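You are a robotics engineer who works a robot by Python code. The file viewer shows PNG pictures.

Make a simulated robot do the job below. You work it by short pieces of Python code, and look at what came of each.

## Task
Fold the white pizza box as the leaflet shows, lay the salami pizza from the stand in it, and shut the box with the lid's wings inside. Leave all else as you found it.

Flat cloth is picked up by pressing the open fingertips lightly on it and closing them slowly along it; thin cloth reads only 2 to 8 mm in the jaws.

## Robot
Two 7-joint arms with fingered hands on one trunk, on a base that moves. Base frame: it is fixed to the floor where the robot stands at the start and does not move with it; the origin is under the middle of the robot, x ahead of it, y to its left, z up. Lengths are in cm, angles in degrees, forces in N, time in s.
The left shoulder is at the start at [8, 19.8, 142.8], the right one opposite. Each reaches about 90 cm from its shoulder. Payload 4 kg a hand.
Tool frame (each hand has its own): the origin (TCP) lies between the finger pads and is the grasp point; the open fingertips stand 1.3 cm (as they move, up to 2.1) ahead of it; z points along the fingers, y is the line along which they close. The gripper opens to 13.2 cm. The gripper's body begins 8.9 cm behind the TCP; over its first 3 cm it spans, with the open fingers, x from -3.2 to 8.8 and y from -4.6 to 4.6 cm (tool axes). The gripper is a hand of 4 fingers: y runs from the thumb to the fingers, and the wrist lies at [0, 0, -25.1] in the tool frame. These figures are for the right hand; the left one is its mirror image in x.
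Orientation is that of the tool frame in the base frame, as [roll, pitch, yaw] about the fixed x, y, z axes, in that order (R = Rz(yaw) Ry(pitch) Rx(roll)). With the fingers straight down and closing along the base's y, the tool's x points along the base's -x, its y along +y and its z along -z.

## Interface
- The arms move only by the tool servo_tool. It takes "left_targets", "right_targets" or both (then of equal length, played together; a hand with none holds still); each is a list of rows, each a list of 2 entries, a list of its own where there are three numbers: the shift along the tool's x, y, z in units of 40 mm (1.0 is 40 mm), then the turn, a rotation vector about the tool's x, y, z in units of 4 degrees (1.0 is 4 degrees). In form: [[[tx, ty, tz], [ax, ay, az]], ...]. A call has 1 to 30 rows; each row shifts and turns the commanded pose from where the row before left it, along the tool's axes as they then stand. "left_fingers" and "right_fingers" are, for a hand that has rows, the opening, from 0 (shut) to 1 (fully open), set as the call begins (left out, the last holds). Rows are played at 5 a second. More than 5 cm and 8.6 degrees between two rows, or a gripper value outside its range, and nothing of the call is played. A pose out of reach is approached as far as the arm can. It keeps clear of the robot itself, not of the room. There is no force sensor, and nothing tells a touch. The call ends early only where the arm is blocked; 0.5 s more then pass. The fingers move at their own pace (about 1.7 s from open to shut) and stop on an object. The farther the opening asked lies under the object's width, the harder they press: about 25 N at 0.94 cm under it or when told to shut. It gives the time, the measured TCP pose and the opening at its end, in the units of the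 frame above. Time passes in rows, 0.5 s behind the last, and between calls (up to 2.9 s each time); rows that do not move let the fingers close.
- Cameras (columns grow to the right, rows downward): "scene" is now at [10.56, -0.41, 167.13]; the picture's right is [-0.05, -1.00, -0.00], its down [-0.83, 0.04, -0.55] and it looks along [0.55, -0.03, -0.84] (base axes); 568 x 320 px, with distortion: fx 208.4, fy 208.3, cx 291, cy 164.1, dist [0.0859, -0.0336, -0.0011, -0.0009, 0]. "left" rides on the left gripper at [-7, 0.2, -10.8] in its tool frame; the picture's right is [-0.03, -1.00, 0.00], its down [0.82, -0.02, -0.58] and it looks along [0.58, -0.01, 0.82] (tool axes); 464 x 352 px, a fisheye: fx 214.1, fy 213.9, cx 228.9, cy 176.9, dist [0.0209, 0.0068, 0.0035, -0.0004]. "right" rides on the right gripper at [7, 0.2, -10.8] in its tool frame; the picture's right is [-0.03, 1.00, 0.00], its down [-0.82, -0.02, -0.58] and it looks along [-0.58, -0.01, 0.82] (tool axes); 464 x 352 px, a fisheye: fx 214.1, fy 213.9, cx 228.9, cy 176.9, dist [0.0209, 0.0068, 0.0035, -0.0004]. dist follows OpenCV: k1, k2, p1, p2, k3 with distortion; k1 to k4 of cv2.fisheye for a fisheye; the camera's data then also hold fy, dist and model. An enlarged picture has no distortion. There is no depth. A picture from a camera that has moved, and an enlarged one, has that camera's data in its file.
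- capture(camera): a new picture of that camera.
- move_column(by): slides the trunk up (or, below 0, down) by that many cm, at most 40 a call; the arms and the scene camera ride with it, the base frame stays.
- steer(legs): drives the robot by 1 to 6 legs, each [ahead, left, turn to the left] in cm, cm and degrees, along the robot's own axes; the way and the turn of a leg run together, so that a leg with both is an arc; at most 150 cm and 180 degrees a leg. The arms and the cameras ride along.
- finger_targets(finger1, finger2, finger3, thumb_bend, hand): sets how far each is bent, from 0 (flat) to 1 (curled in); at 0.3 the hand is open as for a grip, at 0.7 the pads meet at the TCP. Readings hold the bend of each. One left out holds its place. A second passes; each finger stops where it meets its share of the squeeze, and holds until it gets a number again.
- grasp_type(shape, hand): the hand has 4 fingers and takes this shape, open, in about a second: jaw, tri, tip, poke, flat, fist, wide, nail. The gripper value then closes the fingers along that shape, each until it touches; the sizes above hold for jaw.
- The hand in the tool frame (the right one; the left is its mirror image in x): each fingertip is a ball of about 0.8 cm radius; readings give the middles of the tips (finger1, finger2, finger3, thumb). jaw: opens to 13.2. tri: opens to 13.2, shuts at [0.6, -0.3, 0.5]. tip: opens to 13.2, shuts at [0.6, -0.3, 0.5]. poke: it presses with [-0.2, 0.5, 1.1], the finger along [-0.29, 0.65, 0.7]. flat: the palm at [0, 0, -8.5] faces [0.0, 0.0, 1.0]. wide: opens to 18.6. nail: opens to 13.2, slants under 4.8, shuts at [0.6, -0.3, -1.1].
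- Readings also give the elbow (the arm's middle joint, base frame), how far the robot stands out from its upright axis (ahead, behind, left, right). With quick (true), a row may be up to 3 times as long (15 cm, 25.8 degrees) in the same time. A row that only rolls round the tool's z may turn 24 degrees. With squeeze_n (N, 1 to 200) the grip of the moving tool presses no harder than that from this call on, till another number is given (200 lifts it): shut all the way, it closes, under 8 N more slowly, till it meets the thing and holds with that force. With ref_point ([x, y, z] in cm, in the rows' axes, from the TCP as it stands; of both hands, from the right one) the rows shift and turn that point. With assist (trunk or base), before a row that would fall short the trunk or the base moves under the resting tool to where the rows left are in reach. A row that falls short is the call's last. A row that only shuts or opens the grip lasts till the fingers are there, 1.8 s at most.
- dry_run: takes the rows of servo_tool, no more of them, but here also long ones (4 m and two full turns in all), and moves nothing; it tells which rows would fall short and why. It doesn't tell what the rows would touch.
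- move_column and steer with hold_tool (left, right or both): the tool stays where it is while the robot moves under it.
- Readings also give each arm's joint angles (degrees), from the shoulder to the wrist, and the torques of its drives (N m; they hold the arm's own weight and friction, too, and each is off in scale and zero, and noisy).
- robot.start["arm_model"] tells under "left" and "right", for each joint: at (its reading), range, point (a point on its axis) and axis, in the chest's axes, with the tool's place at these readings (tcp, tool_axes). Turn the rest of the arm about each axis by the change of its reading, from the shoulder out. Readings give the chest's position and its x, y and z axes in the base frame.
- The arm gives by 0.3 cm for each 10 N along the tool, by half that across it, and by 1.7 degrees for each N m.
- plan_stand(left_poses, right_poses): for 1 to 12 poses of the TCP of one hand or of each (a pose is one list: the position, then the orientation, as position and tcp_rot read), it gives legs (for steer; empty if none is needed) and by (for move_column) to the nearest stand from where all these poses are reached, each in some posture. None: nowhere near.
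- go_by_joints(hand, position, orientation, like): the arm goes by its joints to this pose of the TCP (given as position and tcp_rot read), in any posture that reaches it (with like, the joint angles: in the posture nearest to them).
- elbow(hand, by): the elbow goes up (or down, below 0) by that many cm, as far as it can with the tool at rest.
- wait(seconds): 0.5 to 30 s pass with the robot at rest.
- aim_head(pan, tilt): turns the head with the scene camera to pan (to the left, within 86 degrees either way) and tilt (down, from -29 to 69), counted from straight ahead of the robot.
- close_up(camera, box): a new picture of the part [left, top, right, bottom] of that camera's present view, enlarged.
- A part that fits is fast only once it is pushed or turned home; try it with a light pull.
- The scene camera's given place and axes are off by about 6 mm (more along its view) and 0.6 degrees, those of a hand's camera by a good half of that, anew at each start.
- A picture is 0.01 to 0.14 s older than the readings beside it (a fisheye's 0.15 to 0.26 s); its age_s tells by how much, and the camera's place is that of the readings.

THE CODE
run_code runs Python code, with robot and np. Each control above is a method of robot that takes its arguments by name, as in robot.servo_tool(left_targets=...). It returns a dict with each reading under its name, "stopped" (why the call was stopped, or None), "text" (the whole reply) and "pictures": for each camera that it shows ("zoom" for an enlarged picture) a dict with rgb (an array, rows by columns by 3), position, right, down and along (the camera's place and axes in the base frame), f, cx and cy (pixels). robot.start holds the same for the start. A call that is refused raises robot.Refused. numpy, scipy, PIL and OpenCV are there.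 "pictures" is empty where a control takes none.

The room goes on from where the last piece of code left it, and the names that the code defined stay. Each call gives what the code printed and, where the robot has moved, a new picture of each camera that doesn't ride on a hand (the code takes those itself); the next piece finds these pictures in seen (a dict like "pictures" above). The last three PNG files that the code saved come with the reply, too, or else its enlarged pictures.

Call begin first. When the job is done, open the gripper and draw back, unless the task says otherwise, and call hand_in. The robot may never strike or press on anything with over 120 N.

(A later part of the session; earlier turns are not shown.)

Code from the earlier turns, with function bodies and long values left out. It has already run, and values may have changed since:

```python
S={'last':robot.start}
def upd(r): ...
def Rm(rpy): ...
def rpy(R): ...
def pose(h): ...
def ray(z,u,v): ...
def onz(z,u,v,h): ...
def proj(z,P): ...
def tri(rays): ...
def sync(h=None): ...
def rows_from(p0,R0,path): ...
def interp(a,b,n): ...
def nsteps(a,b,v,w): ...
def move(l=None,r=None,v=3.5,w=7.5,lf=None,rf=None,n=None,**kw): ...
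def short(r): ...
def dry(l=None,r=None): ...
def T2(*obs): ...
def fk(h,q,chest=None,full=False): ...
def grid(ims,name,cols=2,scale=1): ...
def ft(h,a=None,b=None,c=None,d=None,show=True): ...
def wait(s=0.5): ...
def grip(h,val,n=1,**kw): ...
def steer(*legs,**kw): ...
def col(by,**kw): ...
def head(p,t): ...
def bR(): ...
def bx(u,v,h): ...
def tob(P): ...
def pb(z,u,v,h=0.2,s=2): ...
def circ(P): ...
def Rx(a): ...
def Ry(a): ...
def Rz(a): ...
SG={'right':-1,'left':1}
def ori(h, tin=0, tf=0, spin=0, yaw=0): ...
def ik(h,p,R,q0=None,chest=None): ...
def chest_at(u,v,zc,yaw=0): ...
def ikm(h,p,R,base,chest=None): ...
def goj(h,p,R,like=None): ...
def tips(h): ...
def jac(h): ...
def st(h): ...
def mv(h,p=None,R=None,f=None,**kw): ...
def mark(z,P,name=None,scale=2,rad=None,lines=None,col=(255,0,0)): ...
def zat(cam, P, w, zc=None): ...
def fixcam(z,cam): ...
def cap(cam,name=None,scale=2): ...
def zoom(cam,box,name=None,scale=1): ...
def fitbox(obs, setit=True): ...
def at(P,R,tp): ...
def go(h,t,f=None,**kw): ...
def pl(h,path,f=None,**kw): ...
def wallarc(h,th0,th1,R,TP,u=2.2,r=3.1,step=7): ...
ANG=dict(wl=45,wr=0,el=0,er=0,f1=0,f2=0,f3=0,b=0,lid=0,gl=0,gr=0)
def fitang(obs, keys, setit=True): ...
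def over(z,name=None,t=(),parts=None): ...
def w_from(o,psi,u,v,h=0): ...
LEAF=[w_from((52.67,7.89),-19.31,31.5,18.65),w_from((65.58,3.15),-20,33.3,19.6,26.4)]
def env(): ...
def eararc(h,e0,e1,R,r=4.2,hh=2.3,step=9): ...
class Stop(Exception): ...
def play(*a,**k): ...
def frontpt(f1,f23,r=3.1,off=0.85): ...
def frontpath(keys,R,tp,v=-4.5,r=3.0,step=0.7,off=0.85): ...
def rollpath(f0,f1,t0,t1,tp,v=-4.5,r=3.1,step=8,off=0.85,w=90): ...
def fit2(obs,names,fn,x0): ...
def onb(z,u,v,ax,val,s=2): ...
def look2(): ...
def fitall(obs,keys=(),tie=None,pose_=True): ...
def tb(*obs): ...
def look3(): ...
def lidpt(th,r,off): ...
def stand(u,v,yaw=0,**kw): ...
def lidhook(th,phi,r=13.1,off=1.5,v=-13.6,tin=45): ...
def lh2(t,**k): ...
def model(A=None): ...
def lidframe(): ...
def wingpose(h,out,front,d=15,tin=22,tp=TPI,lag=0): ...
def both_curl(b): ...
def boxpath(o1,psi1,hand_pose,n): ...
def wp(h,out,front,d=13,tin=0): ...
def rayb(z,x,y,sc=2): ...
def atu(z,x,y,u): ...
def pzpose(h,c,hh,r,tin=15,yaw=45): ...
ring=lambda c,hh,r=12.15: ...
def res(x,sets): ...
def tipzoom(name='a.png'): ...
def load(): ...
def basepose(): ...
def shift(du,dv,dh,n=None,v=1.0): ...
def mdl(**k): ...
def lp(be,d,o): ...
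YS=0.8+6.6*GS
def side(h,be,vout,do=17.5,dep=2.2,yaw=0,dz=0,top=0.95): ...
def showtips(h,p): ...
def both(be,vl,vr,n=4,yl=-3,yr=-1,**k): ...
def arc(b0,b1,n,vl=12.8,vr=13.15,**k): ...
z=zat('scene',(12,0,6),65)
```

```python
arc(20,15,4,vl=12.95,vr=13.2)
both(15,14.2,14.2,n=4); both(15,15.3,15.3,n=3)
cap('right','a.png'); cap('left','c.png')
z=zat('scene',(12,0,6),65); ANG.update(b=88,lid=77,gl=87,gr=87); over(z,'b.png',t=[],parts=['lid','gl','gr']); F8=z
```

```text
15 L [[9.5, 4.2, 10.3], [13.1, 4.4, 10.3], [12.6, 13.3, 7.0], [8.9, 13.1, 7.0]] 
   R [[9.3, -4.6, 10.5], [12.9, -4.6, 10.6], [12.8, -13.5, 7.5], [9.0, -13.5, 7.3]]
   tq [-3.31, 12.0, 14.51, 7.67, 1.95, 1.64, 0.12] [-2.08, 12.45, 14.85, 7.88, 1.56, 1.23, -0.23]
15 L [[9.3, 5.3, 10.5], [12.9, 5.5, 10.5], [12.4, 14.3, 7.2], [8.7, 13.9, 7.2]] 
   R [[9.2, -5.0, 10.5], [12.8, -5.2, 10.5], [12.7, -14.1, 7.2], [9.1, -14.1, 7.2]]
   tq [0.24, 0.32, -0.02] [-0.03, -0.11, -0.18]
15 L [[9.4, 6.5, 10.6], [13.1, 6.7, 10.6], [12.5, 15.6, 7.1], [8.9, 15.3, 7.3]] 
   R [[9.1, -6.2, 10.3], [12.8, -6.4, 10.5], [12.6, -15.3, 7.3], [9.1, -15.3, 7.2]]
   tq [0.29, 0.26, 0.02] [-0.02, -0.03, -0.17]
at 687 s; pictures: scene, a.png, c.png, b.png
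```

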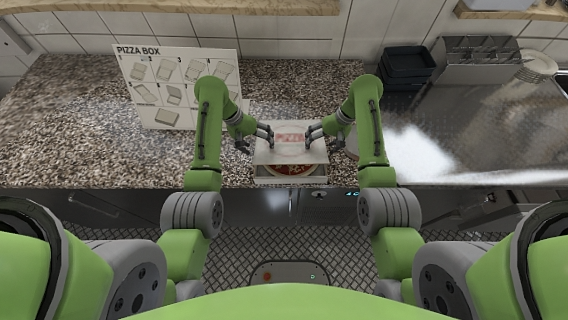

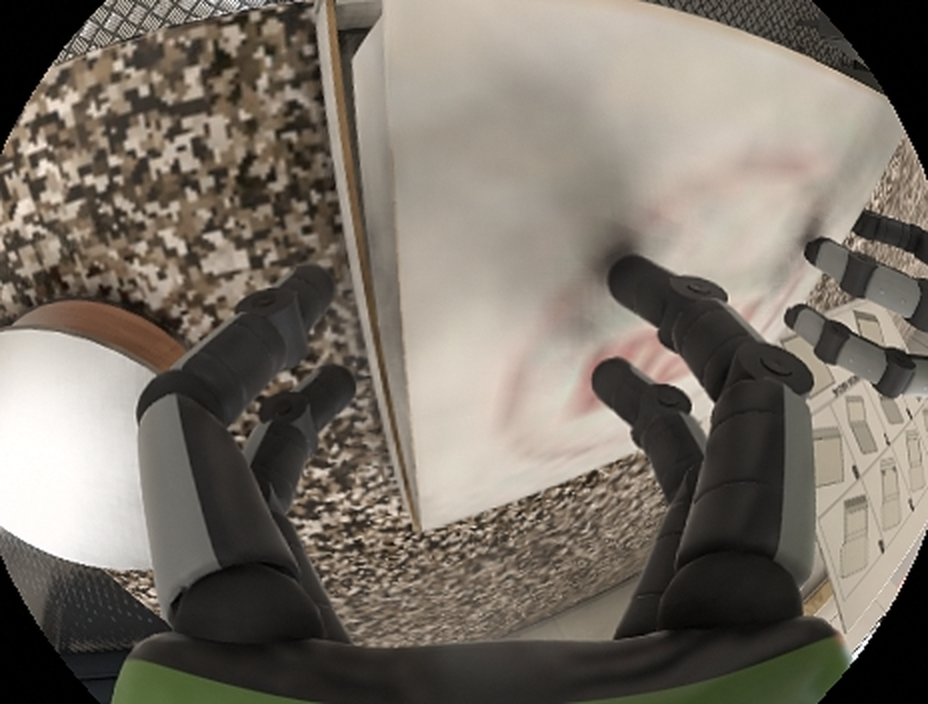

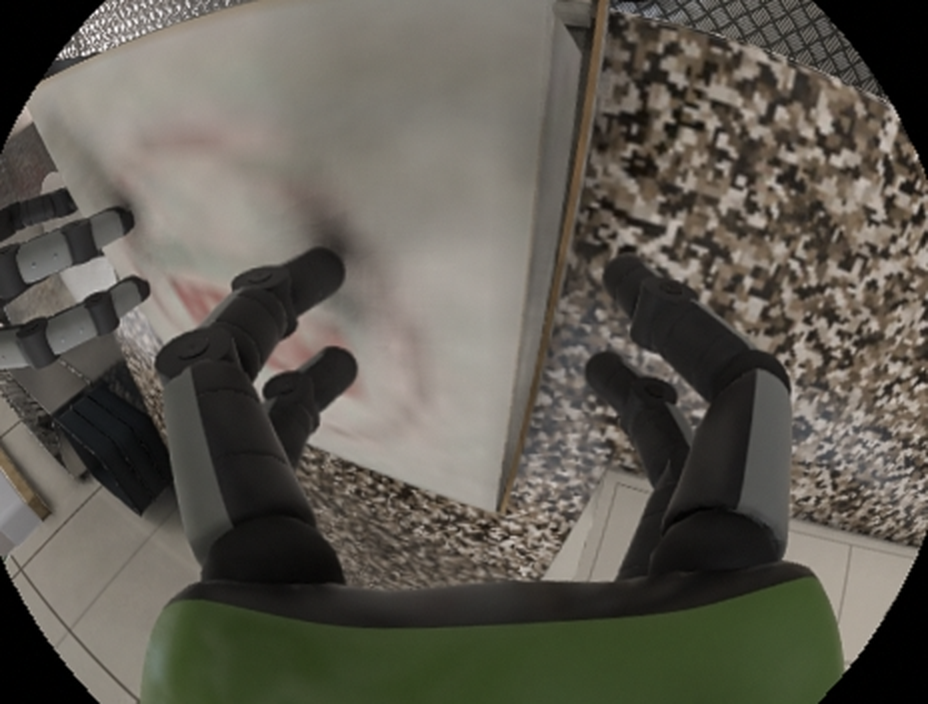

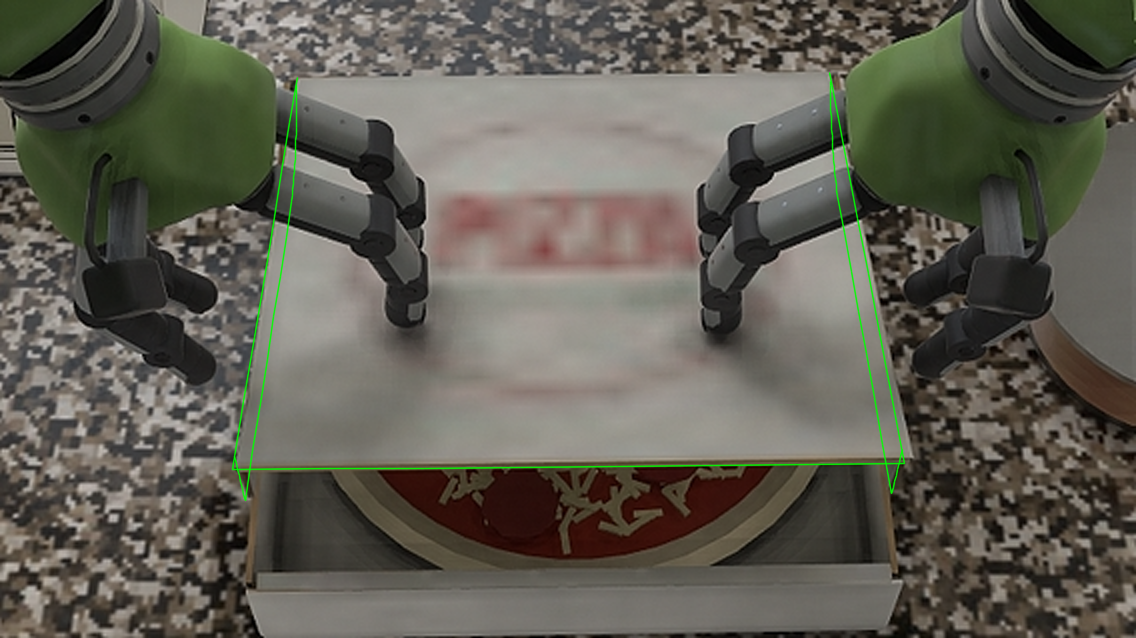

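```python
def top(h,be,d,vin,tin,o=0.95,tf=0):
    R=ori(h,tin,tf,0,0)
    sx=1.8 if (bR().T@R)[0,0]<0 else -1.8
    u,hh=lp(be,d,o)
    return at((u,SG[h]*vin,hh),R,np.array([sx,YS,0.5]))
def press(L,**k):
    play([top('left',*a,**k) for a in L],[top('right',*a,**k) for a in L],None,None,verbose=False)
    print('L',np.round(tips('left'),2).tolist(),'\nR',np.round(tips('right'),2).tolist())
    print('   tq',S['last']['left_joint torques'],S['last']['right_joint torques'])
press([(15-12*t,18.2+0.3*t,6.4+0.8*t,20-10*t) for t in np.linspace(0,1,9)[1:]])
cap('right','a.png'); cap('left','c.png')
z=zat('scene',(12,0,6),65); mark(z,[],'b.png')
```

```text
L [[8.05, 7.21, 6.8], [11.68, 7.27, 6.74], [11.63, 16.67, 4.89], [7.96, 16.49, 5.03]] 
R [[7.99, -7.43, 6.66], [11.68, -7.44, 6.87], [11.71, -16.77, 5.27], [8.15, -16.93, 5.14]]
   tq [-0.11, 10.1, 13.27, 6.79, -0.03, -0.1, -0.01] [0.62, 12.13, 15.66, 8.53, -0.1, -0.01, -0.15]
at 689 s; pictures: scene, a.png, c.png, b.png
```

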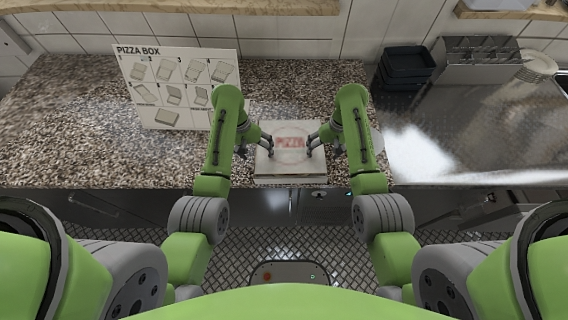

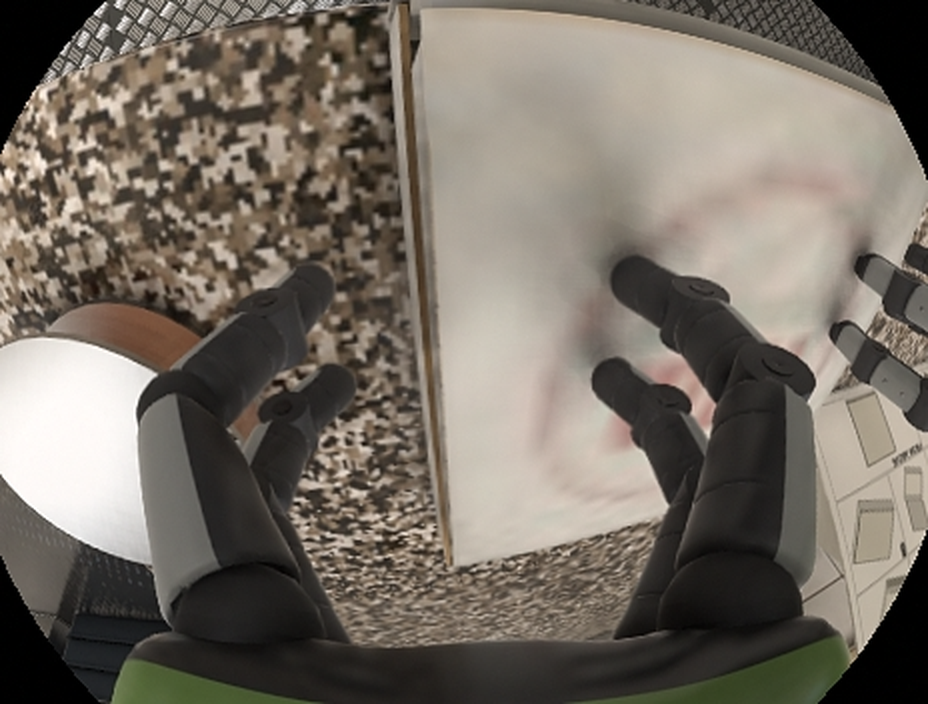

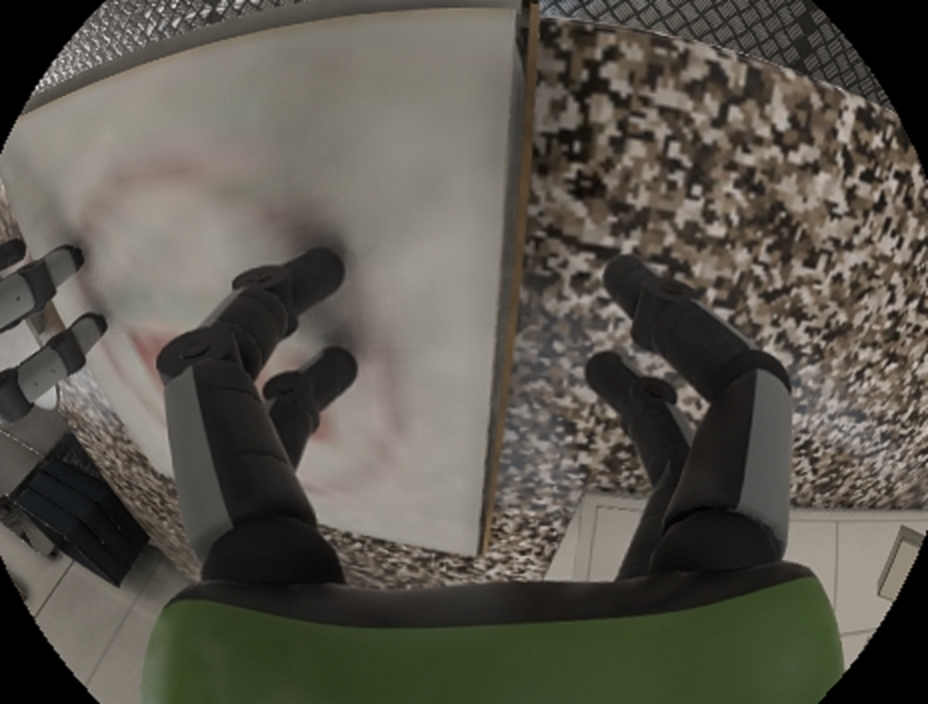

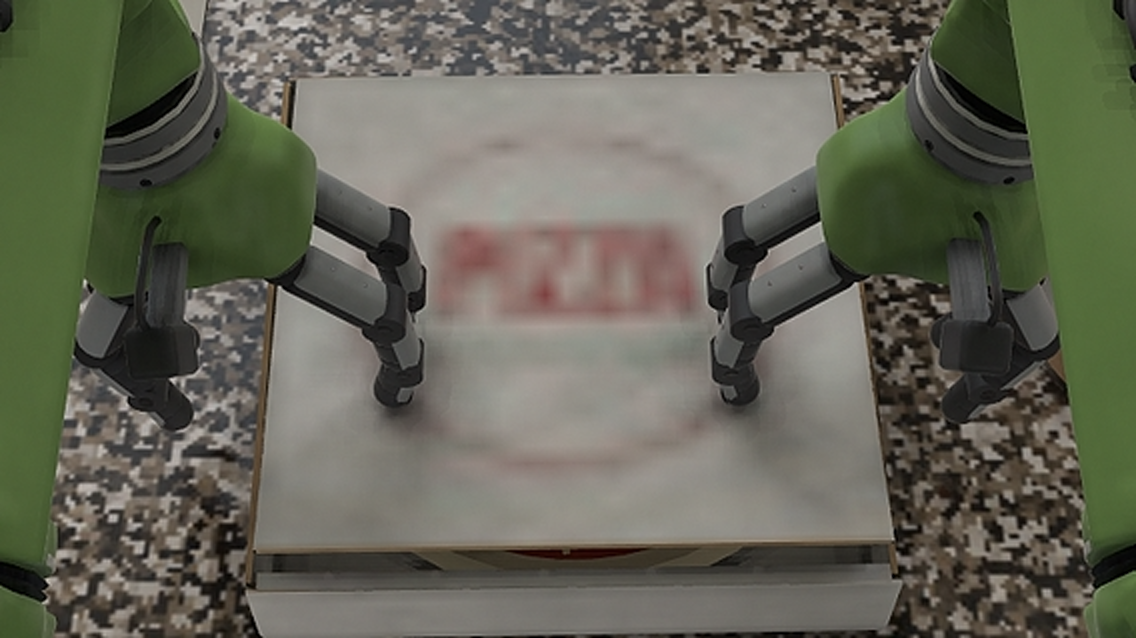

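```python
press([(b,18.5,7.2,10) for b in (2,1,0)])
z=zat('scene',(4,0,5),60); mark(z,[],'a.png')
press([(b,18.5,7.2,10) for b in (-0.4,-0.8)])
z=zat('scene',(4,0,5),60); mark(z,[],'b.png')
zl=zat('left',(1,11,4.7),45); zr=zat('right',(1,-11,4.7),45)
grid([mark(zl,[],None),mark(zr,[],None)],'c.png',2,0.6)
```

```text
L [[7.9, 7.3, 5.81], [11.49, 7.38, 5.9], [11.44, 16.78, 4.03], [7.76, 16.6, 4.19]] 
R [[8.1, -7.57, 5.67], [11.69, -7.42, 5.88], [11.73, -16.75, 4.27], [8.17, -16.92, 4.14]]
   tq [0.22, 10.81, 12.44, 6.76, -0.04, 0.13, -0.02] [1.21, 12.65, 15.55, 8.72, 0.02, 0.1, -0.17]
L [[8.03, 7.24, 5.48], [11.6, 7.25, 5.53], [11.56, 16.65, 3.68], [7.88, 16.47, 3.82]] 
R [[7.96, -7.34, 5.47], [11.55, -7.19, 5.68], [11.58, -16.53, 4.07], [8.02, -16.69, 3.94]]
   tq [-0.31, 10.16, 13.13, 7.21, 0.01, 0.17, -0.06] [0.87, 12.16, 15.85, 8.69, 0.03, 0.09, -0.19]
at 691 s; pictures: scene, a.png, b.png, c.png
```

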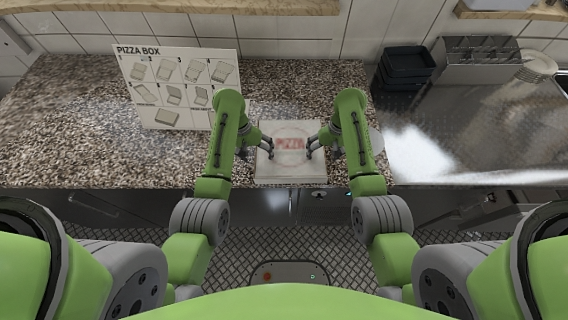

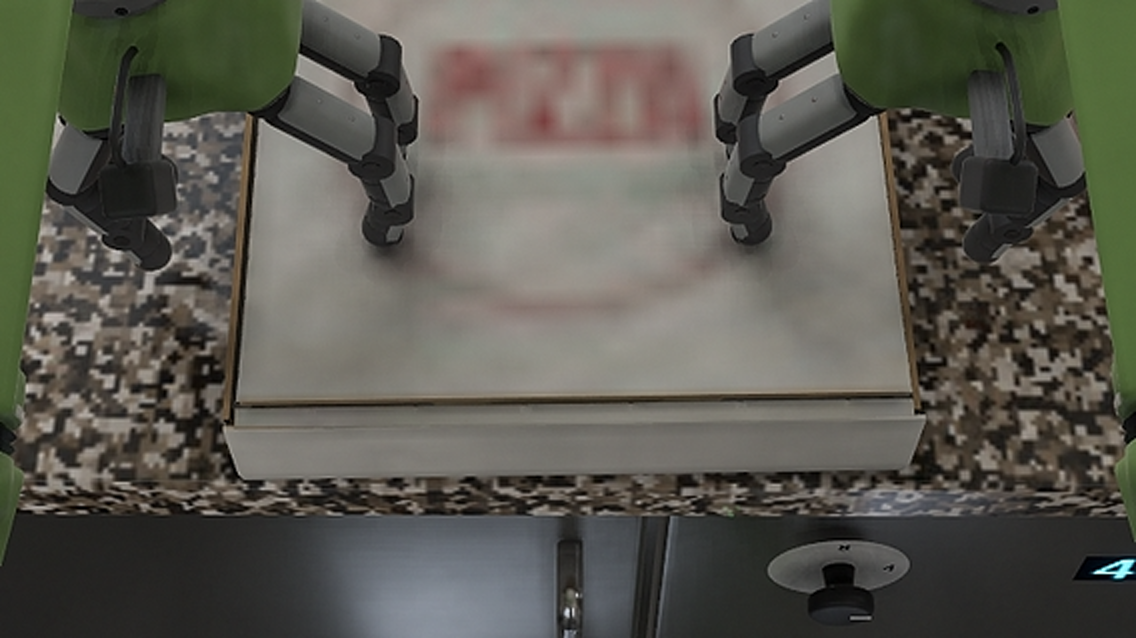

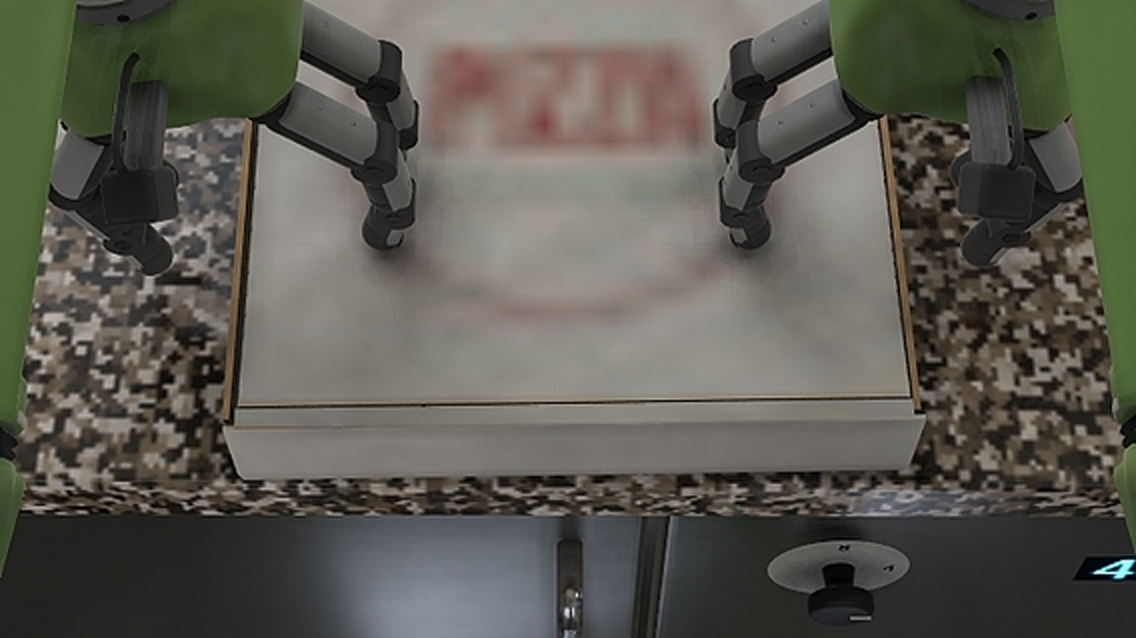

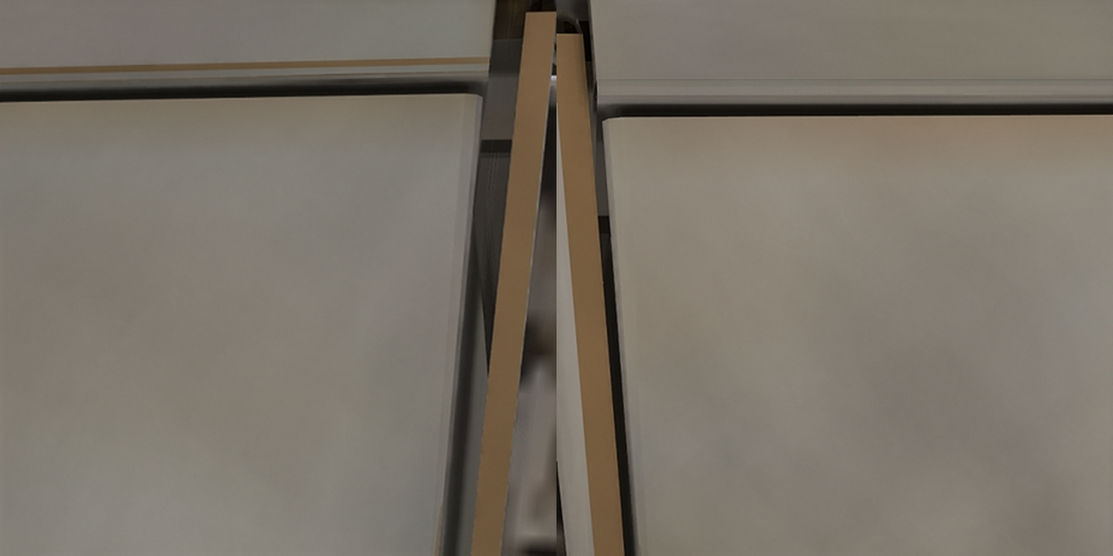

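```python
press([(b,18.5,7.2,10) for b in (-1.1,-1.4)])
z=zat('scene',(4,0,5),60); mark(z,[],'a.png')
wait(30)
press([(0,18.5,7.2,10,o) for o in (0.7,1.0,1.3,1.7,2.2,3)])
z=zat('scene',(4,0,5),60); mark(z,[],'b.png')
wait(5)
z=zat('scene',(4,0,5),60); mark(z,[],'c.png')
```

```text
L [[8.07, 7.27, 5.33], [11.62, 7.14, 5.29], [11.6, 16.68, 3.51], [7.92, 16.5, 3.65]] 
R [[7.99, -7.45, 5.43], [11.58, -7.3, 5.62], [11.61, -16.63, 4.02], [8.05, -16.79, 3.89]]
   tq [0.12, 9.57, 12.05, 6.64, 0.02, 0.21, -0.01] [0.8, 13.16, 15.31, 9.0, 0.01, 0.16, -0.18]
L [[7.96, 7.25, 7.82], [11.51, 7.12, 7.78], [11.47, 16.67, 6.02], [7.79, 16.48, 6.16]] 
R [[7.91, -7.48, 7.58], [11.5, -7.33, 7.79], [11.53, -16.67, 6.2], [7.97, -16.83, 6.06]]
   tq [-0.12, 11.51, 13.42, 6.69, 0.2, 0.04, 0.0] [1.1, 13.27, 15.66, 8.06, 0.19, 0.02, -0.18]
at 728 s; pictures: scene, a.png, b.png, c.png
```

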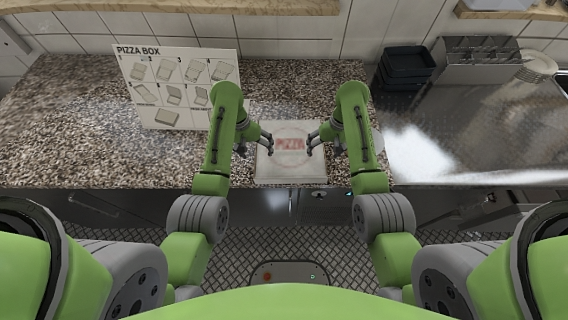

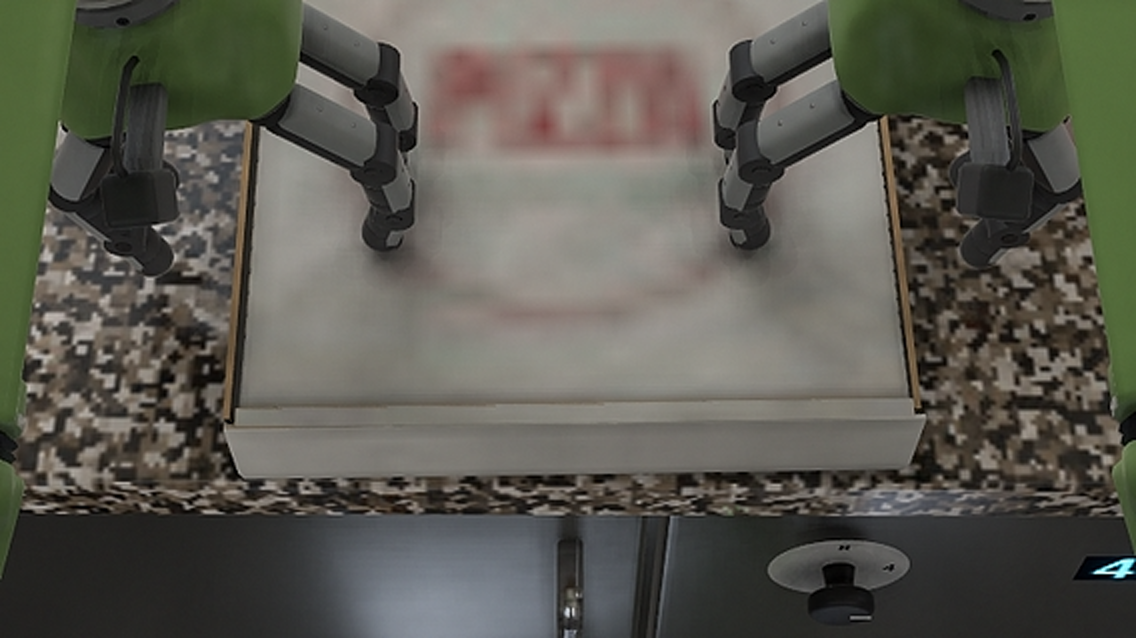

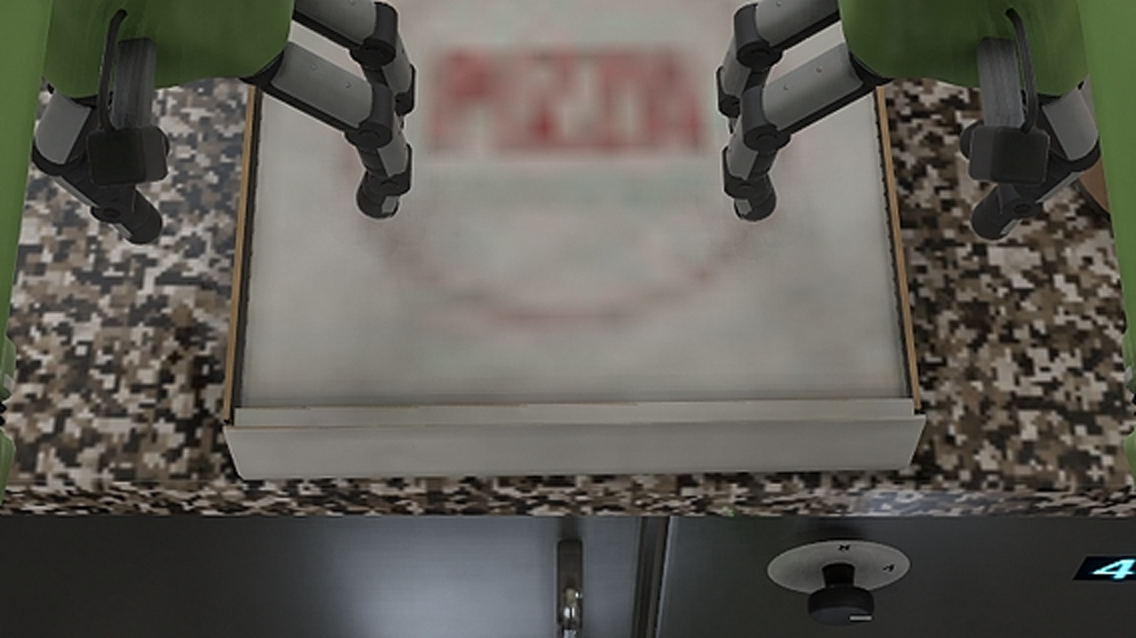

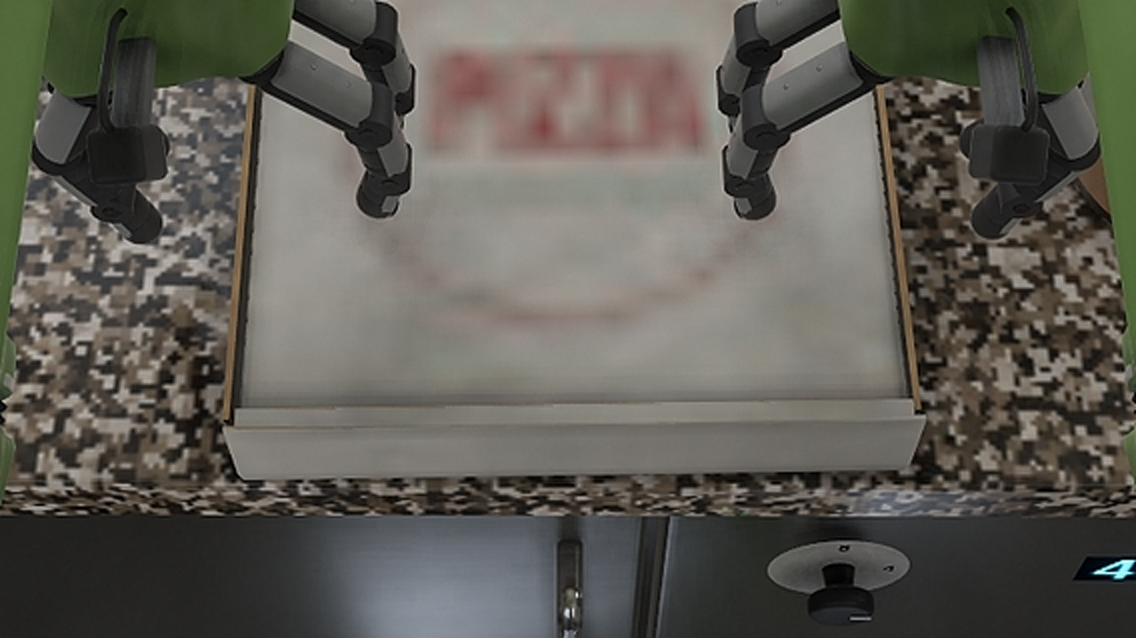

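```python
move(l=(bx(7,17,16),ori('left',15,0,0)),r=(bx(7,-17,16),ori('right',15,0,0)),v=2.5)
z=zat('scene',(13,0,4),65); ANG.update(b=90,lid=90,gl=87,gr=87); mark(z,[],'a.png'); F9=z
zl=zat('left',(13,6,4.5),125); zr=zat('right',(13,-6,4.5),125)
mark(zl,[],'b.png'); mark(zr,[],'c.png')
```

```text
left at [ 71.89  18.46 104.02] rpy [164.6  -0.1 -17. ] err [ 0.15  0.14 -0.13] [-0.41  0.02 -0.01] w 7.99 t 729.4
right at [ 61.78 -14.23 104.46] rpy [165.5   0.3 163. ] err [-0.03 -0.04  0.31] [-0.57 -0.14 -0.02] w 7.92 t 729.4
at 729 s; pictures: scene, a.png, b.png, c.png
```

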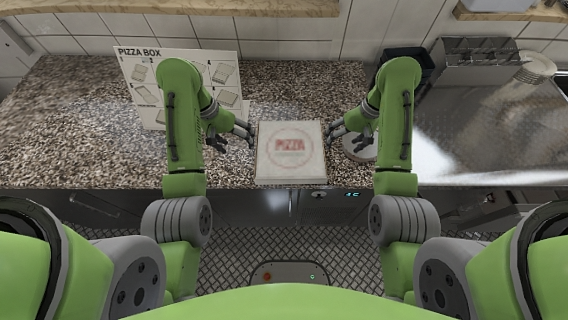

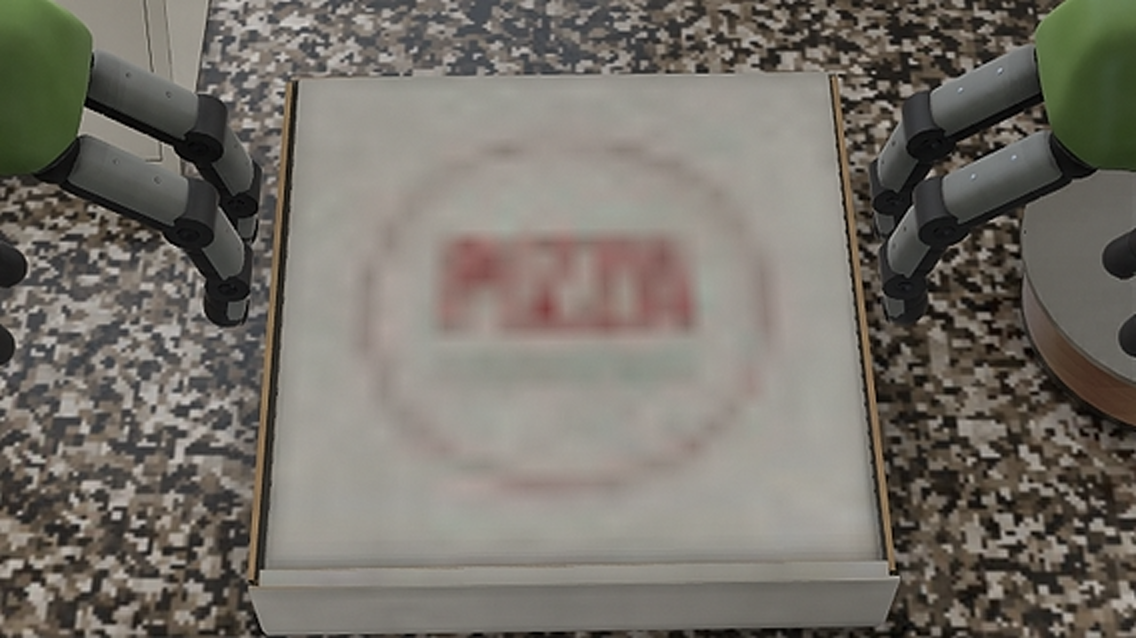

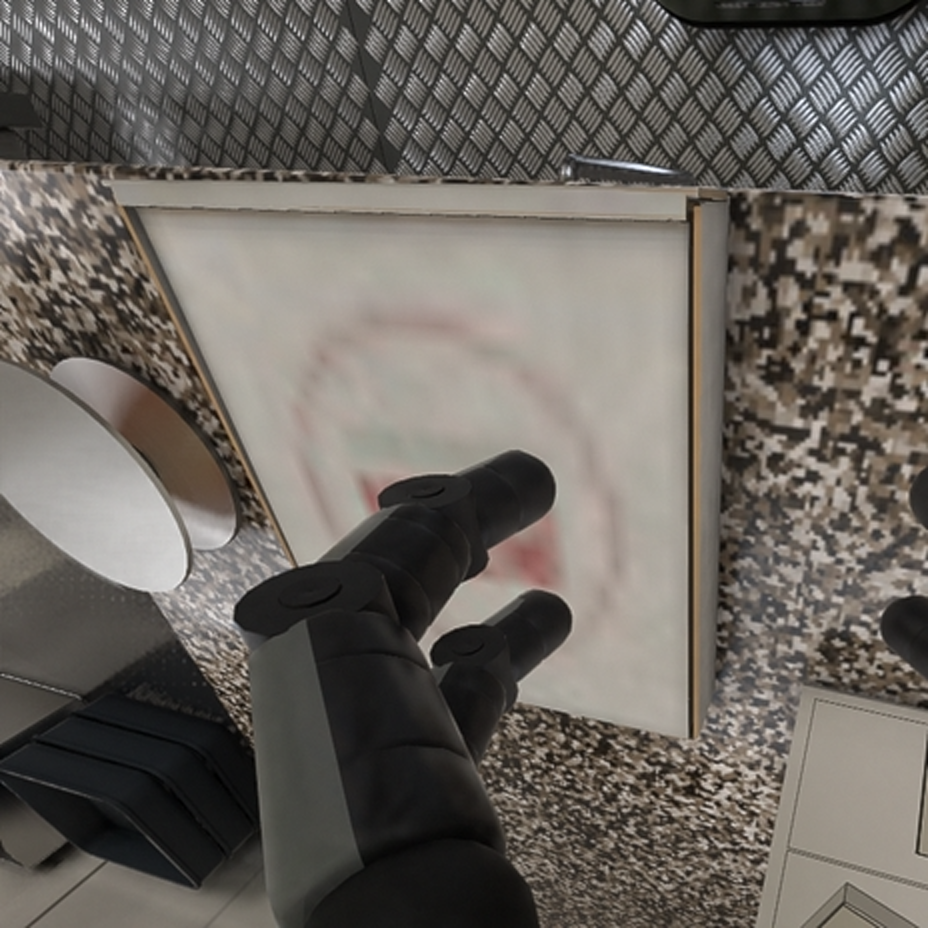

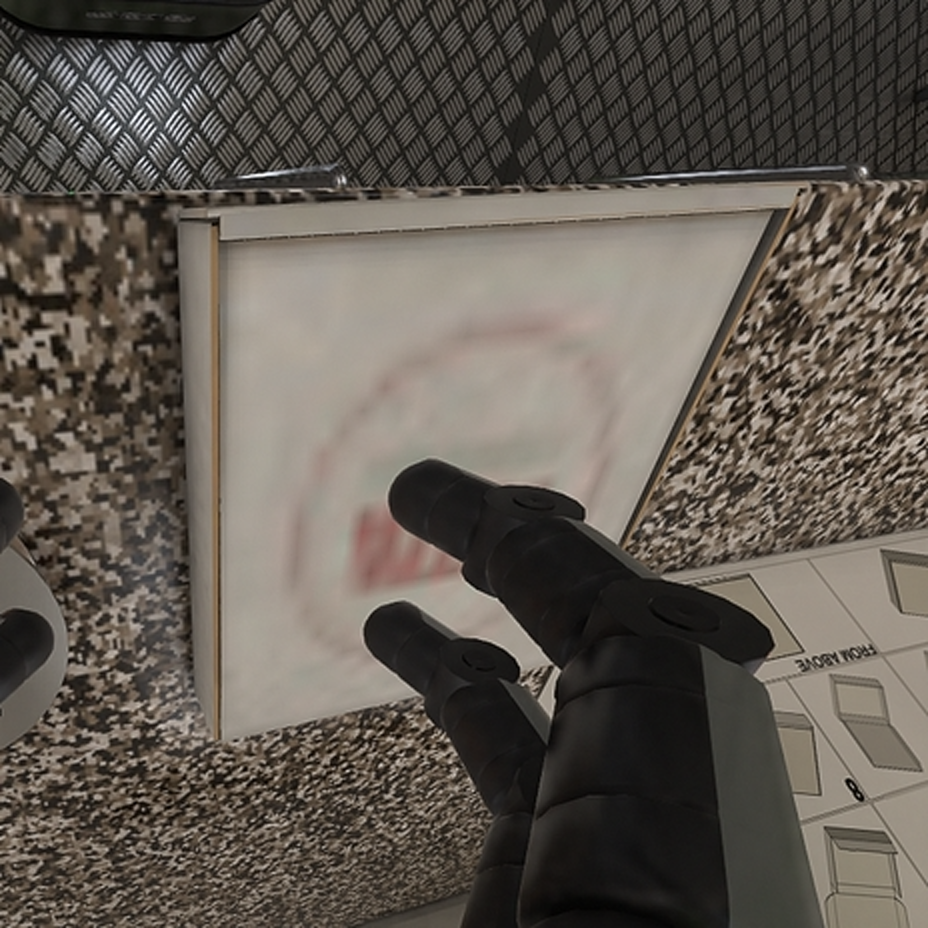

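```python
move(l=(bx(2,36,18),ori('left',5,25,0)),r=(bx(7,-24,18),ori('right',5,15,0)),v=2.5,lf=1.0,rf=1.0)
wait(20)
z=zat('scene',(28,29,7),36); mark(z,[],'a.png')
z2=zat('scene',(13,0,4),65); mark(z2,[],'b.png')
zl=zat('left',(28,27,7),60); mark(zl,[],'c.png')
```

```text
left at [ 72.67  38.09 106.13] rpy [174.1 -24.7 -14.4] err [ 0.16  0.13 -0.02] [-0.29  0.28  0.1 ] w 13.16 t 731.6
right at [ 59.74 -20.94 106.42] rpy [175.2  15.  161.7] err [-0.02 -0.05  0.27] [-0.36  0.06 -0.07] w 13.15 t 731.6
at 752 s; pictures: scene, a.png, b.png, c.png
```

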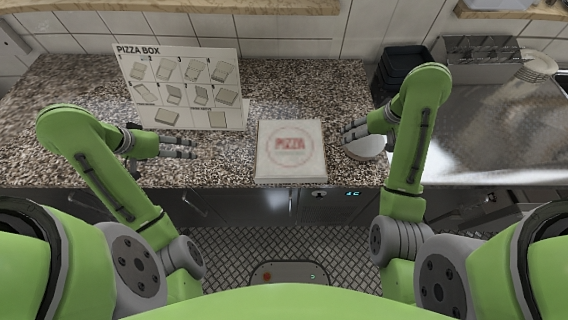

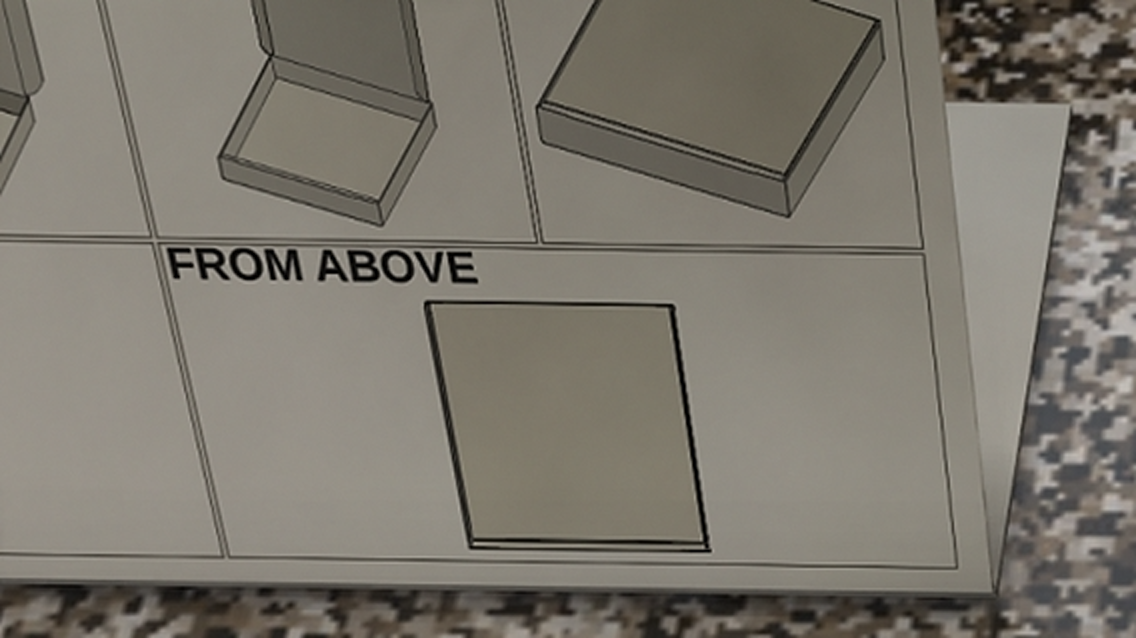

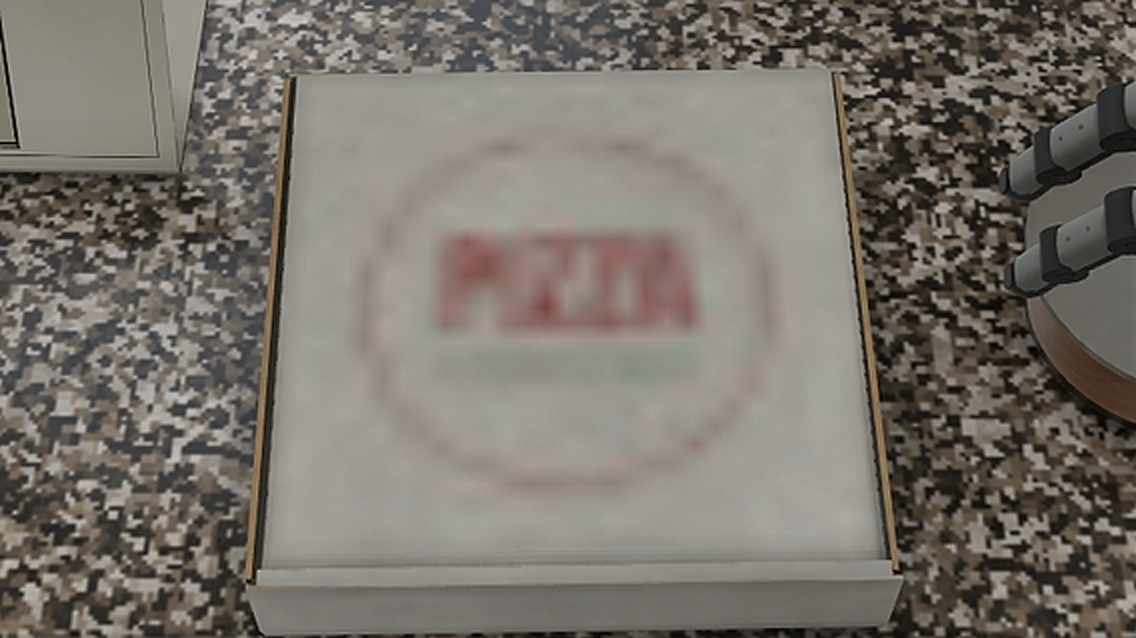

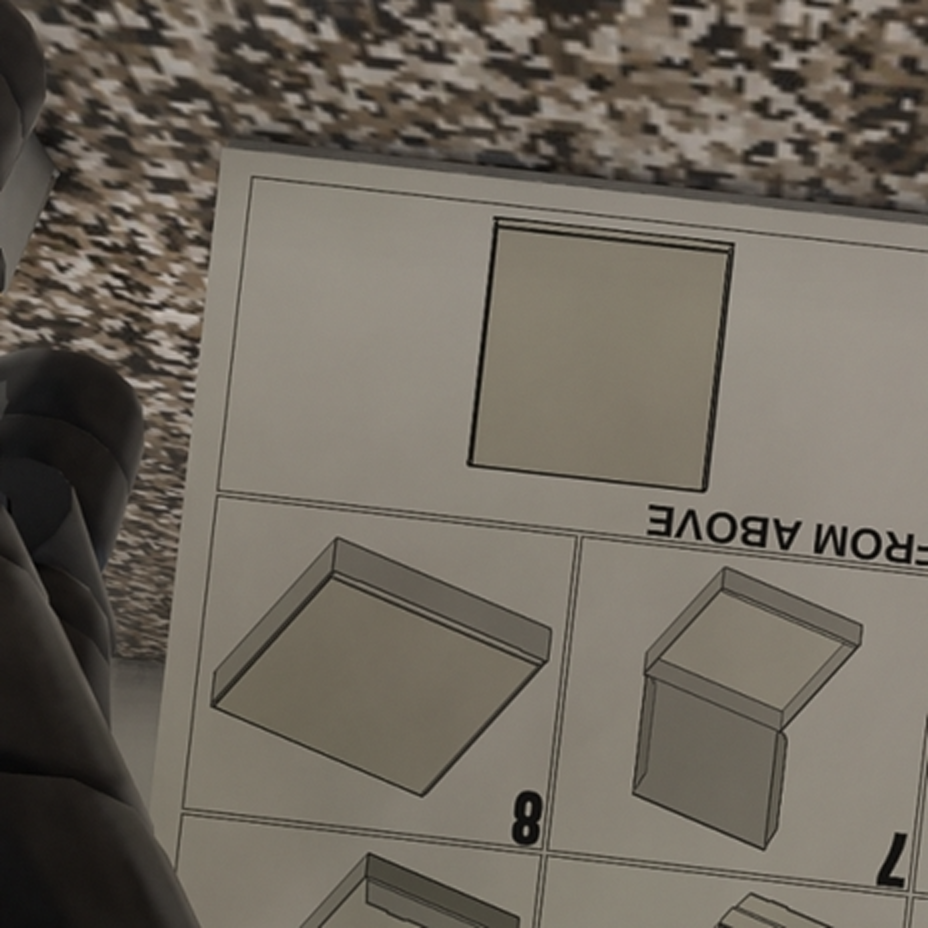

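```python
sync()
R=ori('right',25,10,90)
print(dry(r=[(bx(24,-24,15),R)]))
mv('right',(24,-24,15),R,v=2.5)
zr=zat('right',(14,-10,3),125); mark(zr,[],'a.png')
z1=zat('right',(26,-13,3),35); z2=zat('right',(1,-12,4),35); z3=zat('right',(1,12,4),25)
grid([mark(z1,[],None),mark(z2,[],None),mark(z3,[],None)],'b.png',3,0.5)
```

```text
every row is in reach
right fingertips at the last pose, as now bent (base frame): [[69.0, -24.5, 100.6], [69.9, -21.5, 102.2], [83.5, -26.7, 104.5], [82.6, -29.8, 103.0]]
right at [ 76.08 -25.79 103.01] rpy [-170.2   25.3 -106.9] err [ 0.06  0.06 -0.14] [0.34 0.09 0.17] w 13.15 t 754.5
at 754 s; pictures: scene, a.png, b.png
```

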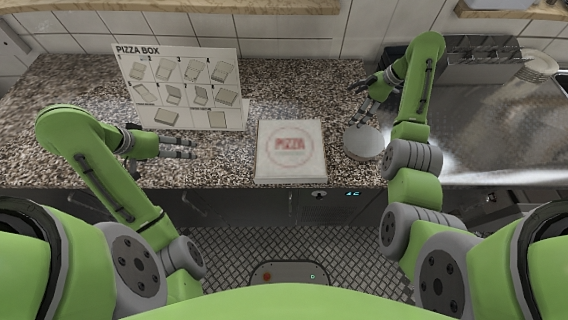

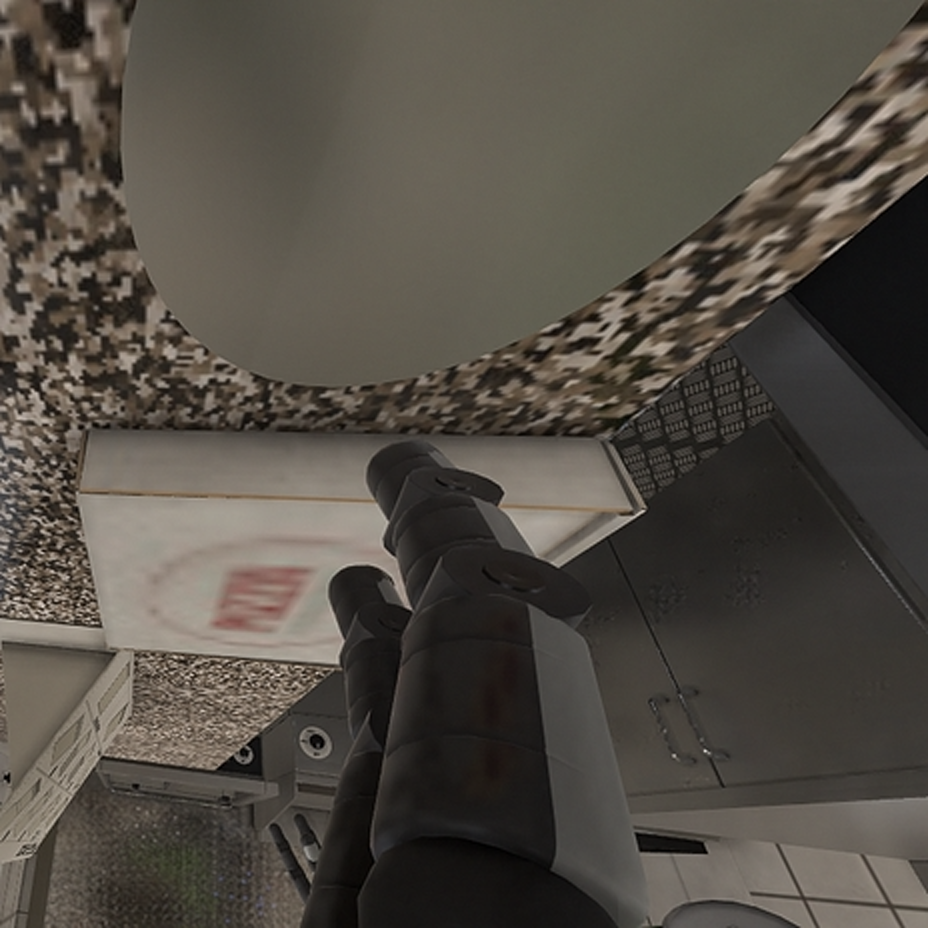

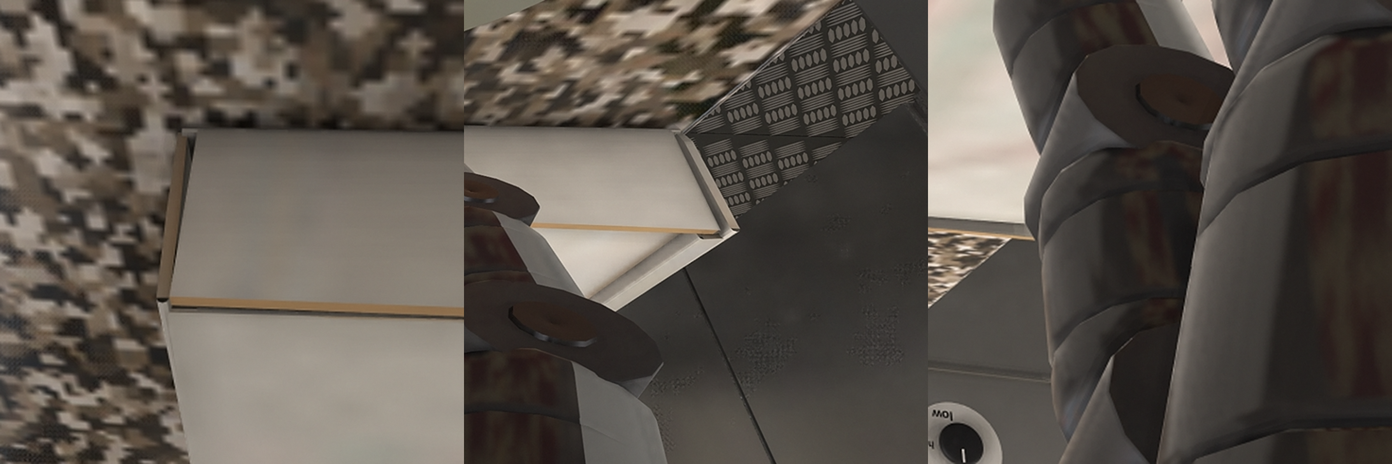

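```python
mv('right',(12,-27,20),ori('right',10,20,45),v=2.5)
steer([-25,0,0])
wait(15)
head(0,50)
cap('scene','a.png')
z=zat('scene',(16,0,5),75)
env()
pts=[tuple(tob(LEAF[0])),tuple(tob(LEAF[1]))]
sc=np.array([60.26,4.05])
mark(z,pts+ring((15.0,-29.0),4.9,7.0),'b.png')
print(tips('left'),tips('right'),S['last']['left_gripper_width'],S['last']['right_gripper_width'])
```

```text
right at [ 63.84 -25.37 107.94] rpy [-173.    21.6 -152.3] err [ 0.17 -0.15 -0.21] [ 0.29 -0.34  0.16] w 13.15 t 756.3
base [-4.49, 24.42, -17.8] None []
edge [array([-0.94, 19.99,  0.  ]), array([ -1.59, -17.7 ,   0.  ])] pizza [ 16.35 -28.48   5.  ] leaf [array([24.04, 18.81,  0.  ]), array([39.83, 18.51, 26.4 ])] chest [-67.33   0.61  47.28]
[[-24.42  28.8   17.45]
 [-21.04  28.95  19.07]
 [-21.09  43.69  17.63]
 [-24.42  43.55  16.  ]] [[-19.07 -22.31  17.86]
 [-16.79 -19.94  19.31]
 [ -6.94 -30.87  20.84]
 [ -9.25 -33.21  19.75]] 13.16 13.15
at 774 s; pictures: scene, a.png, b.png
```

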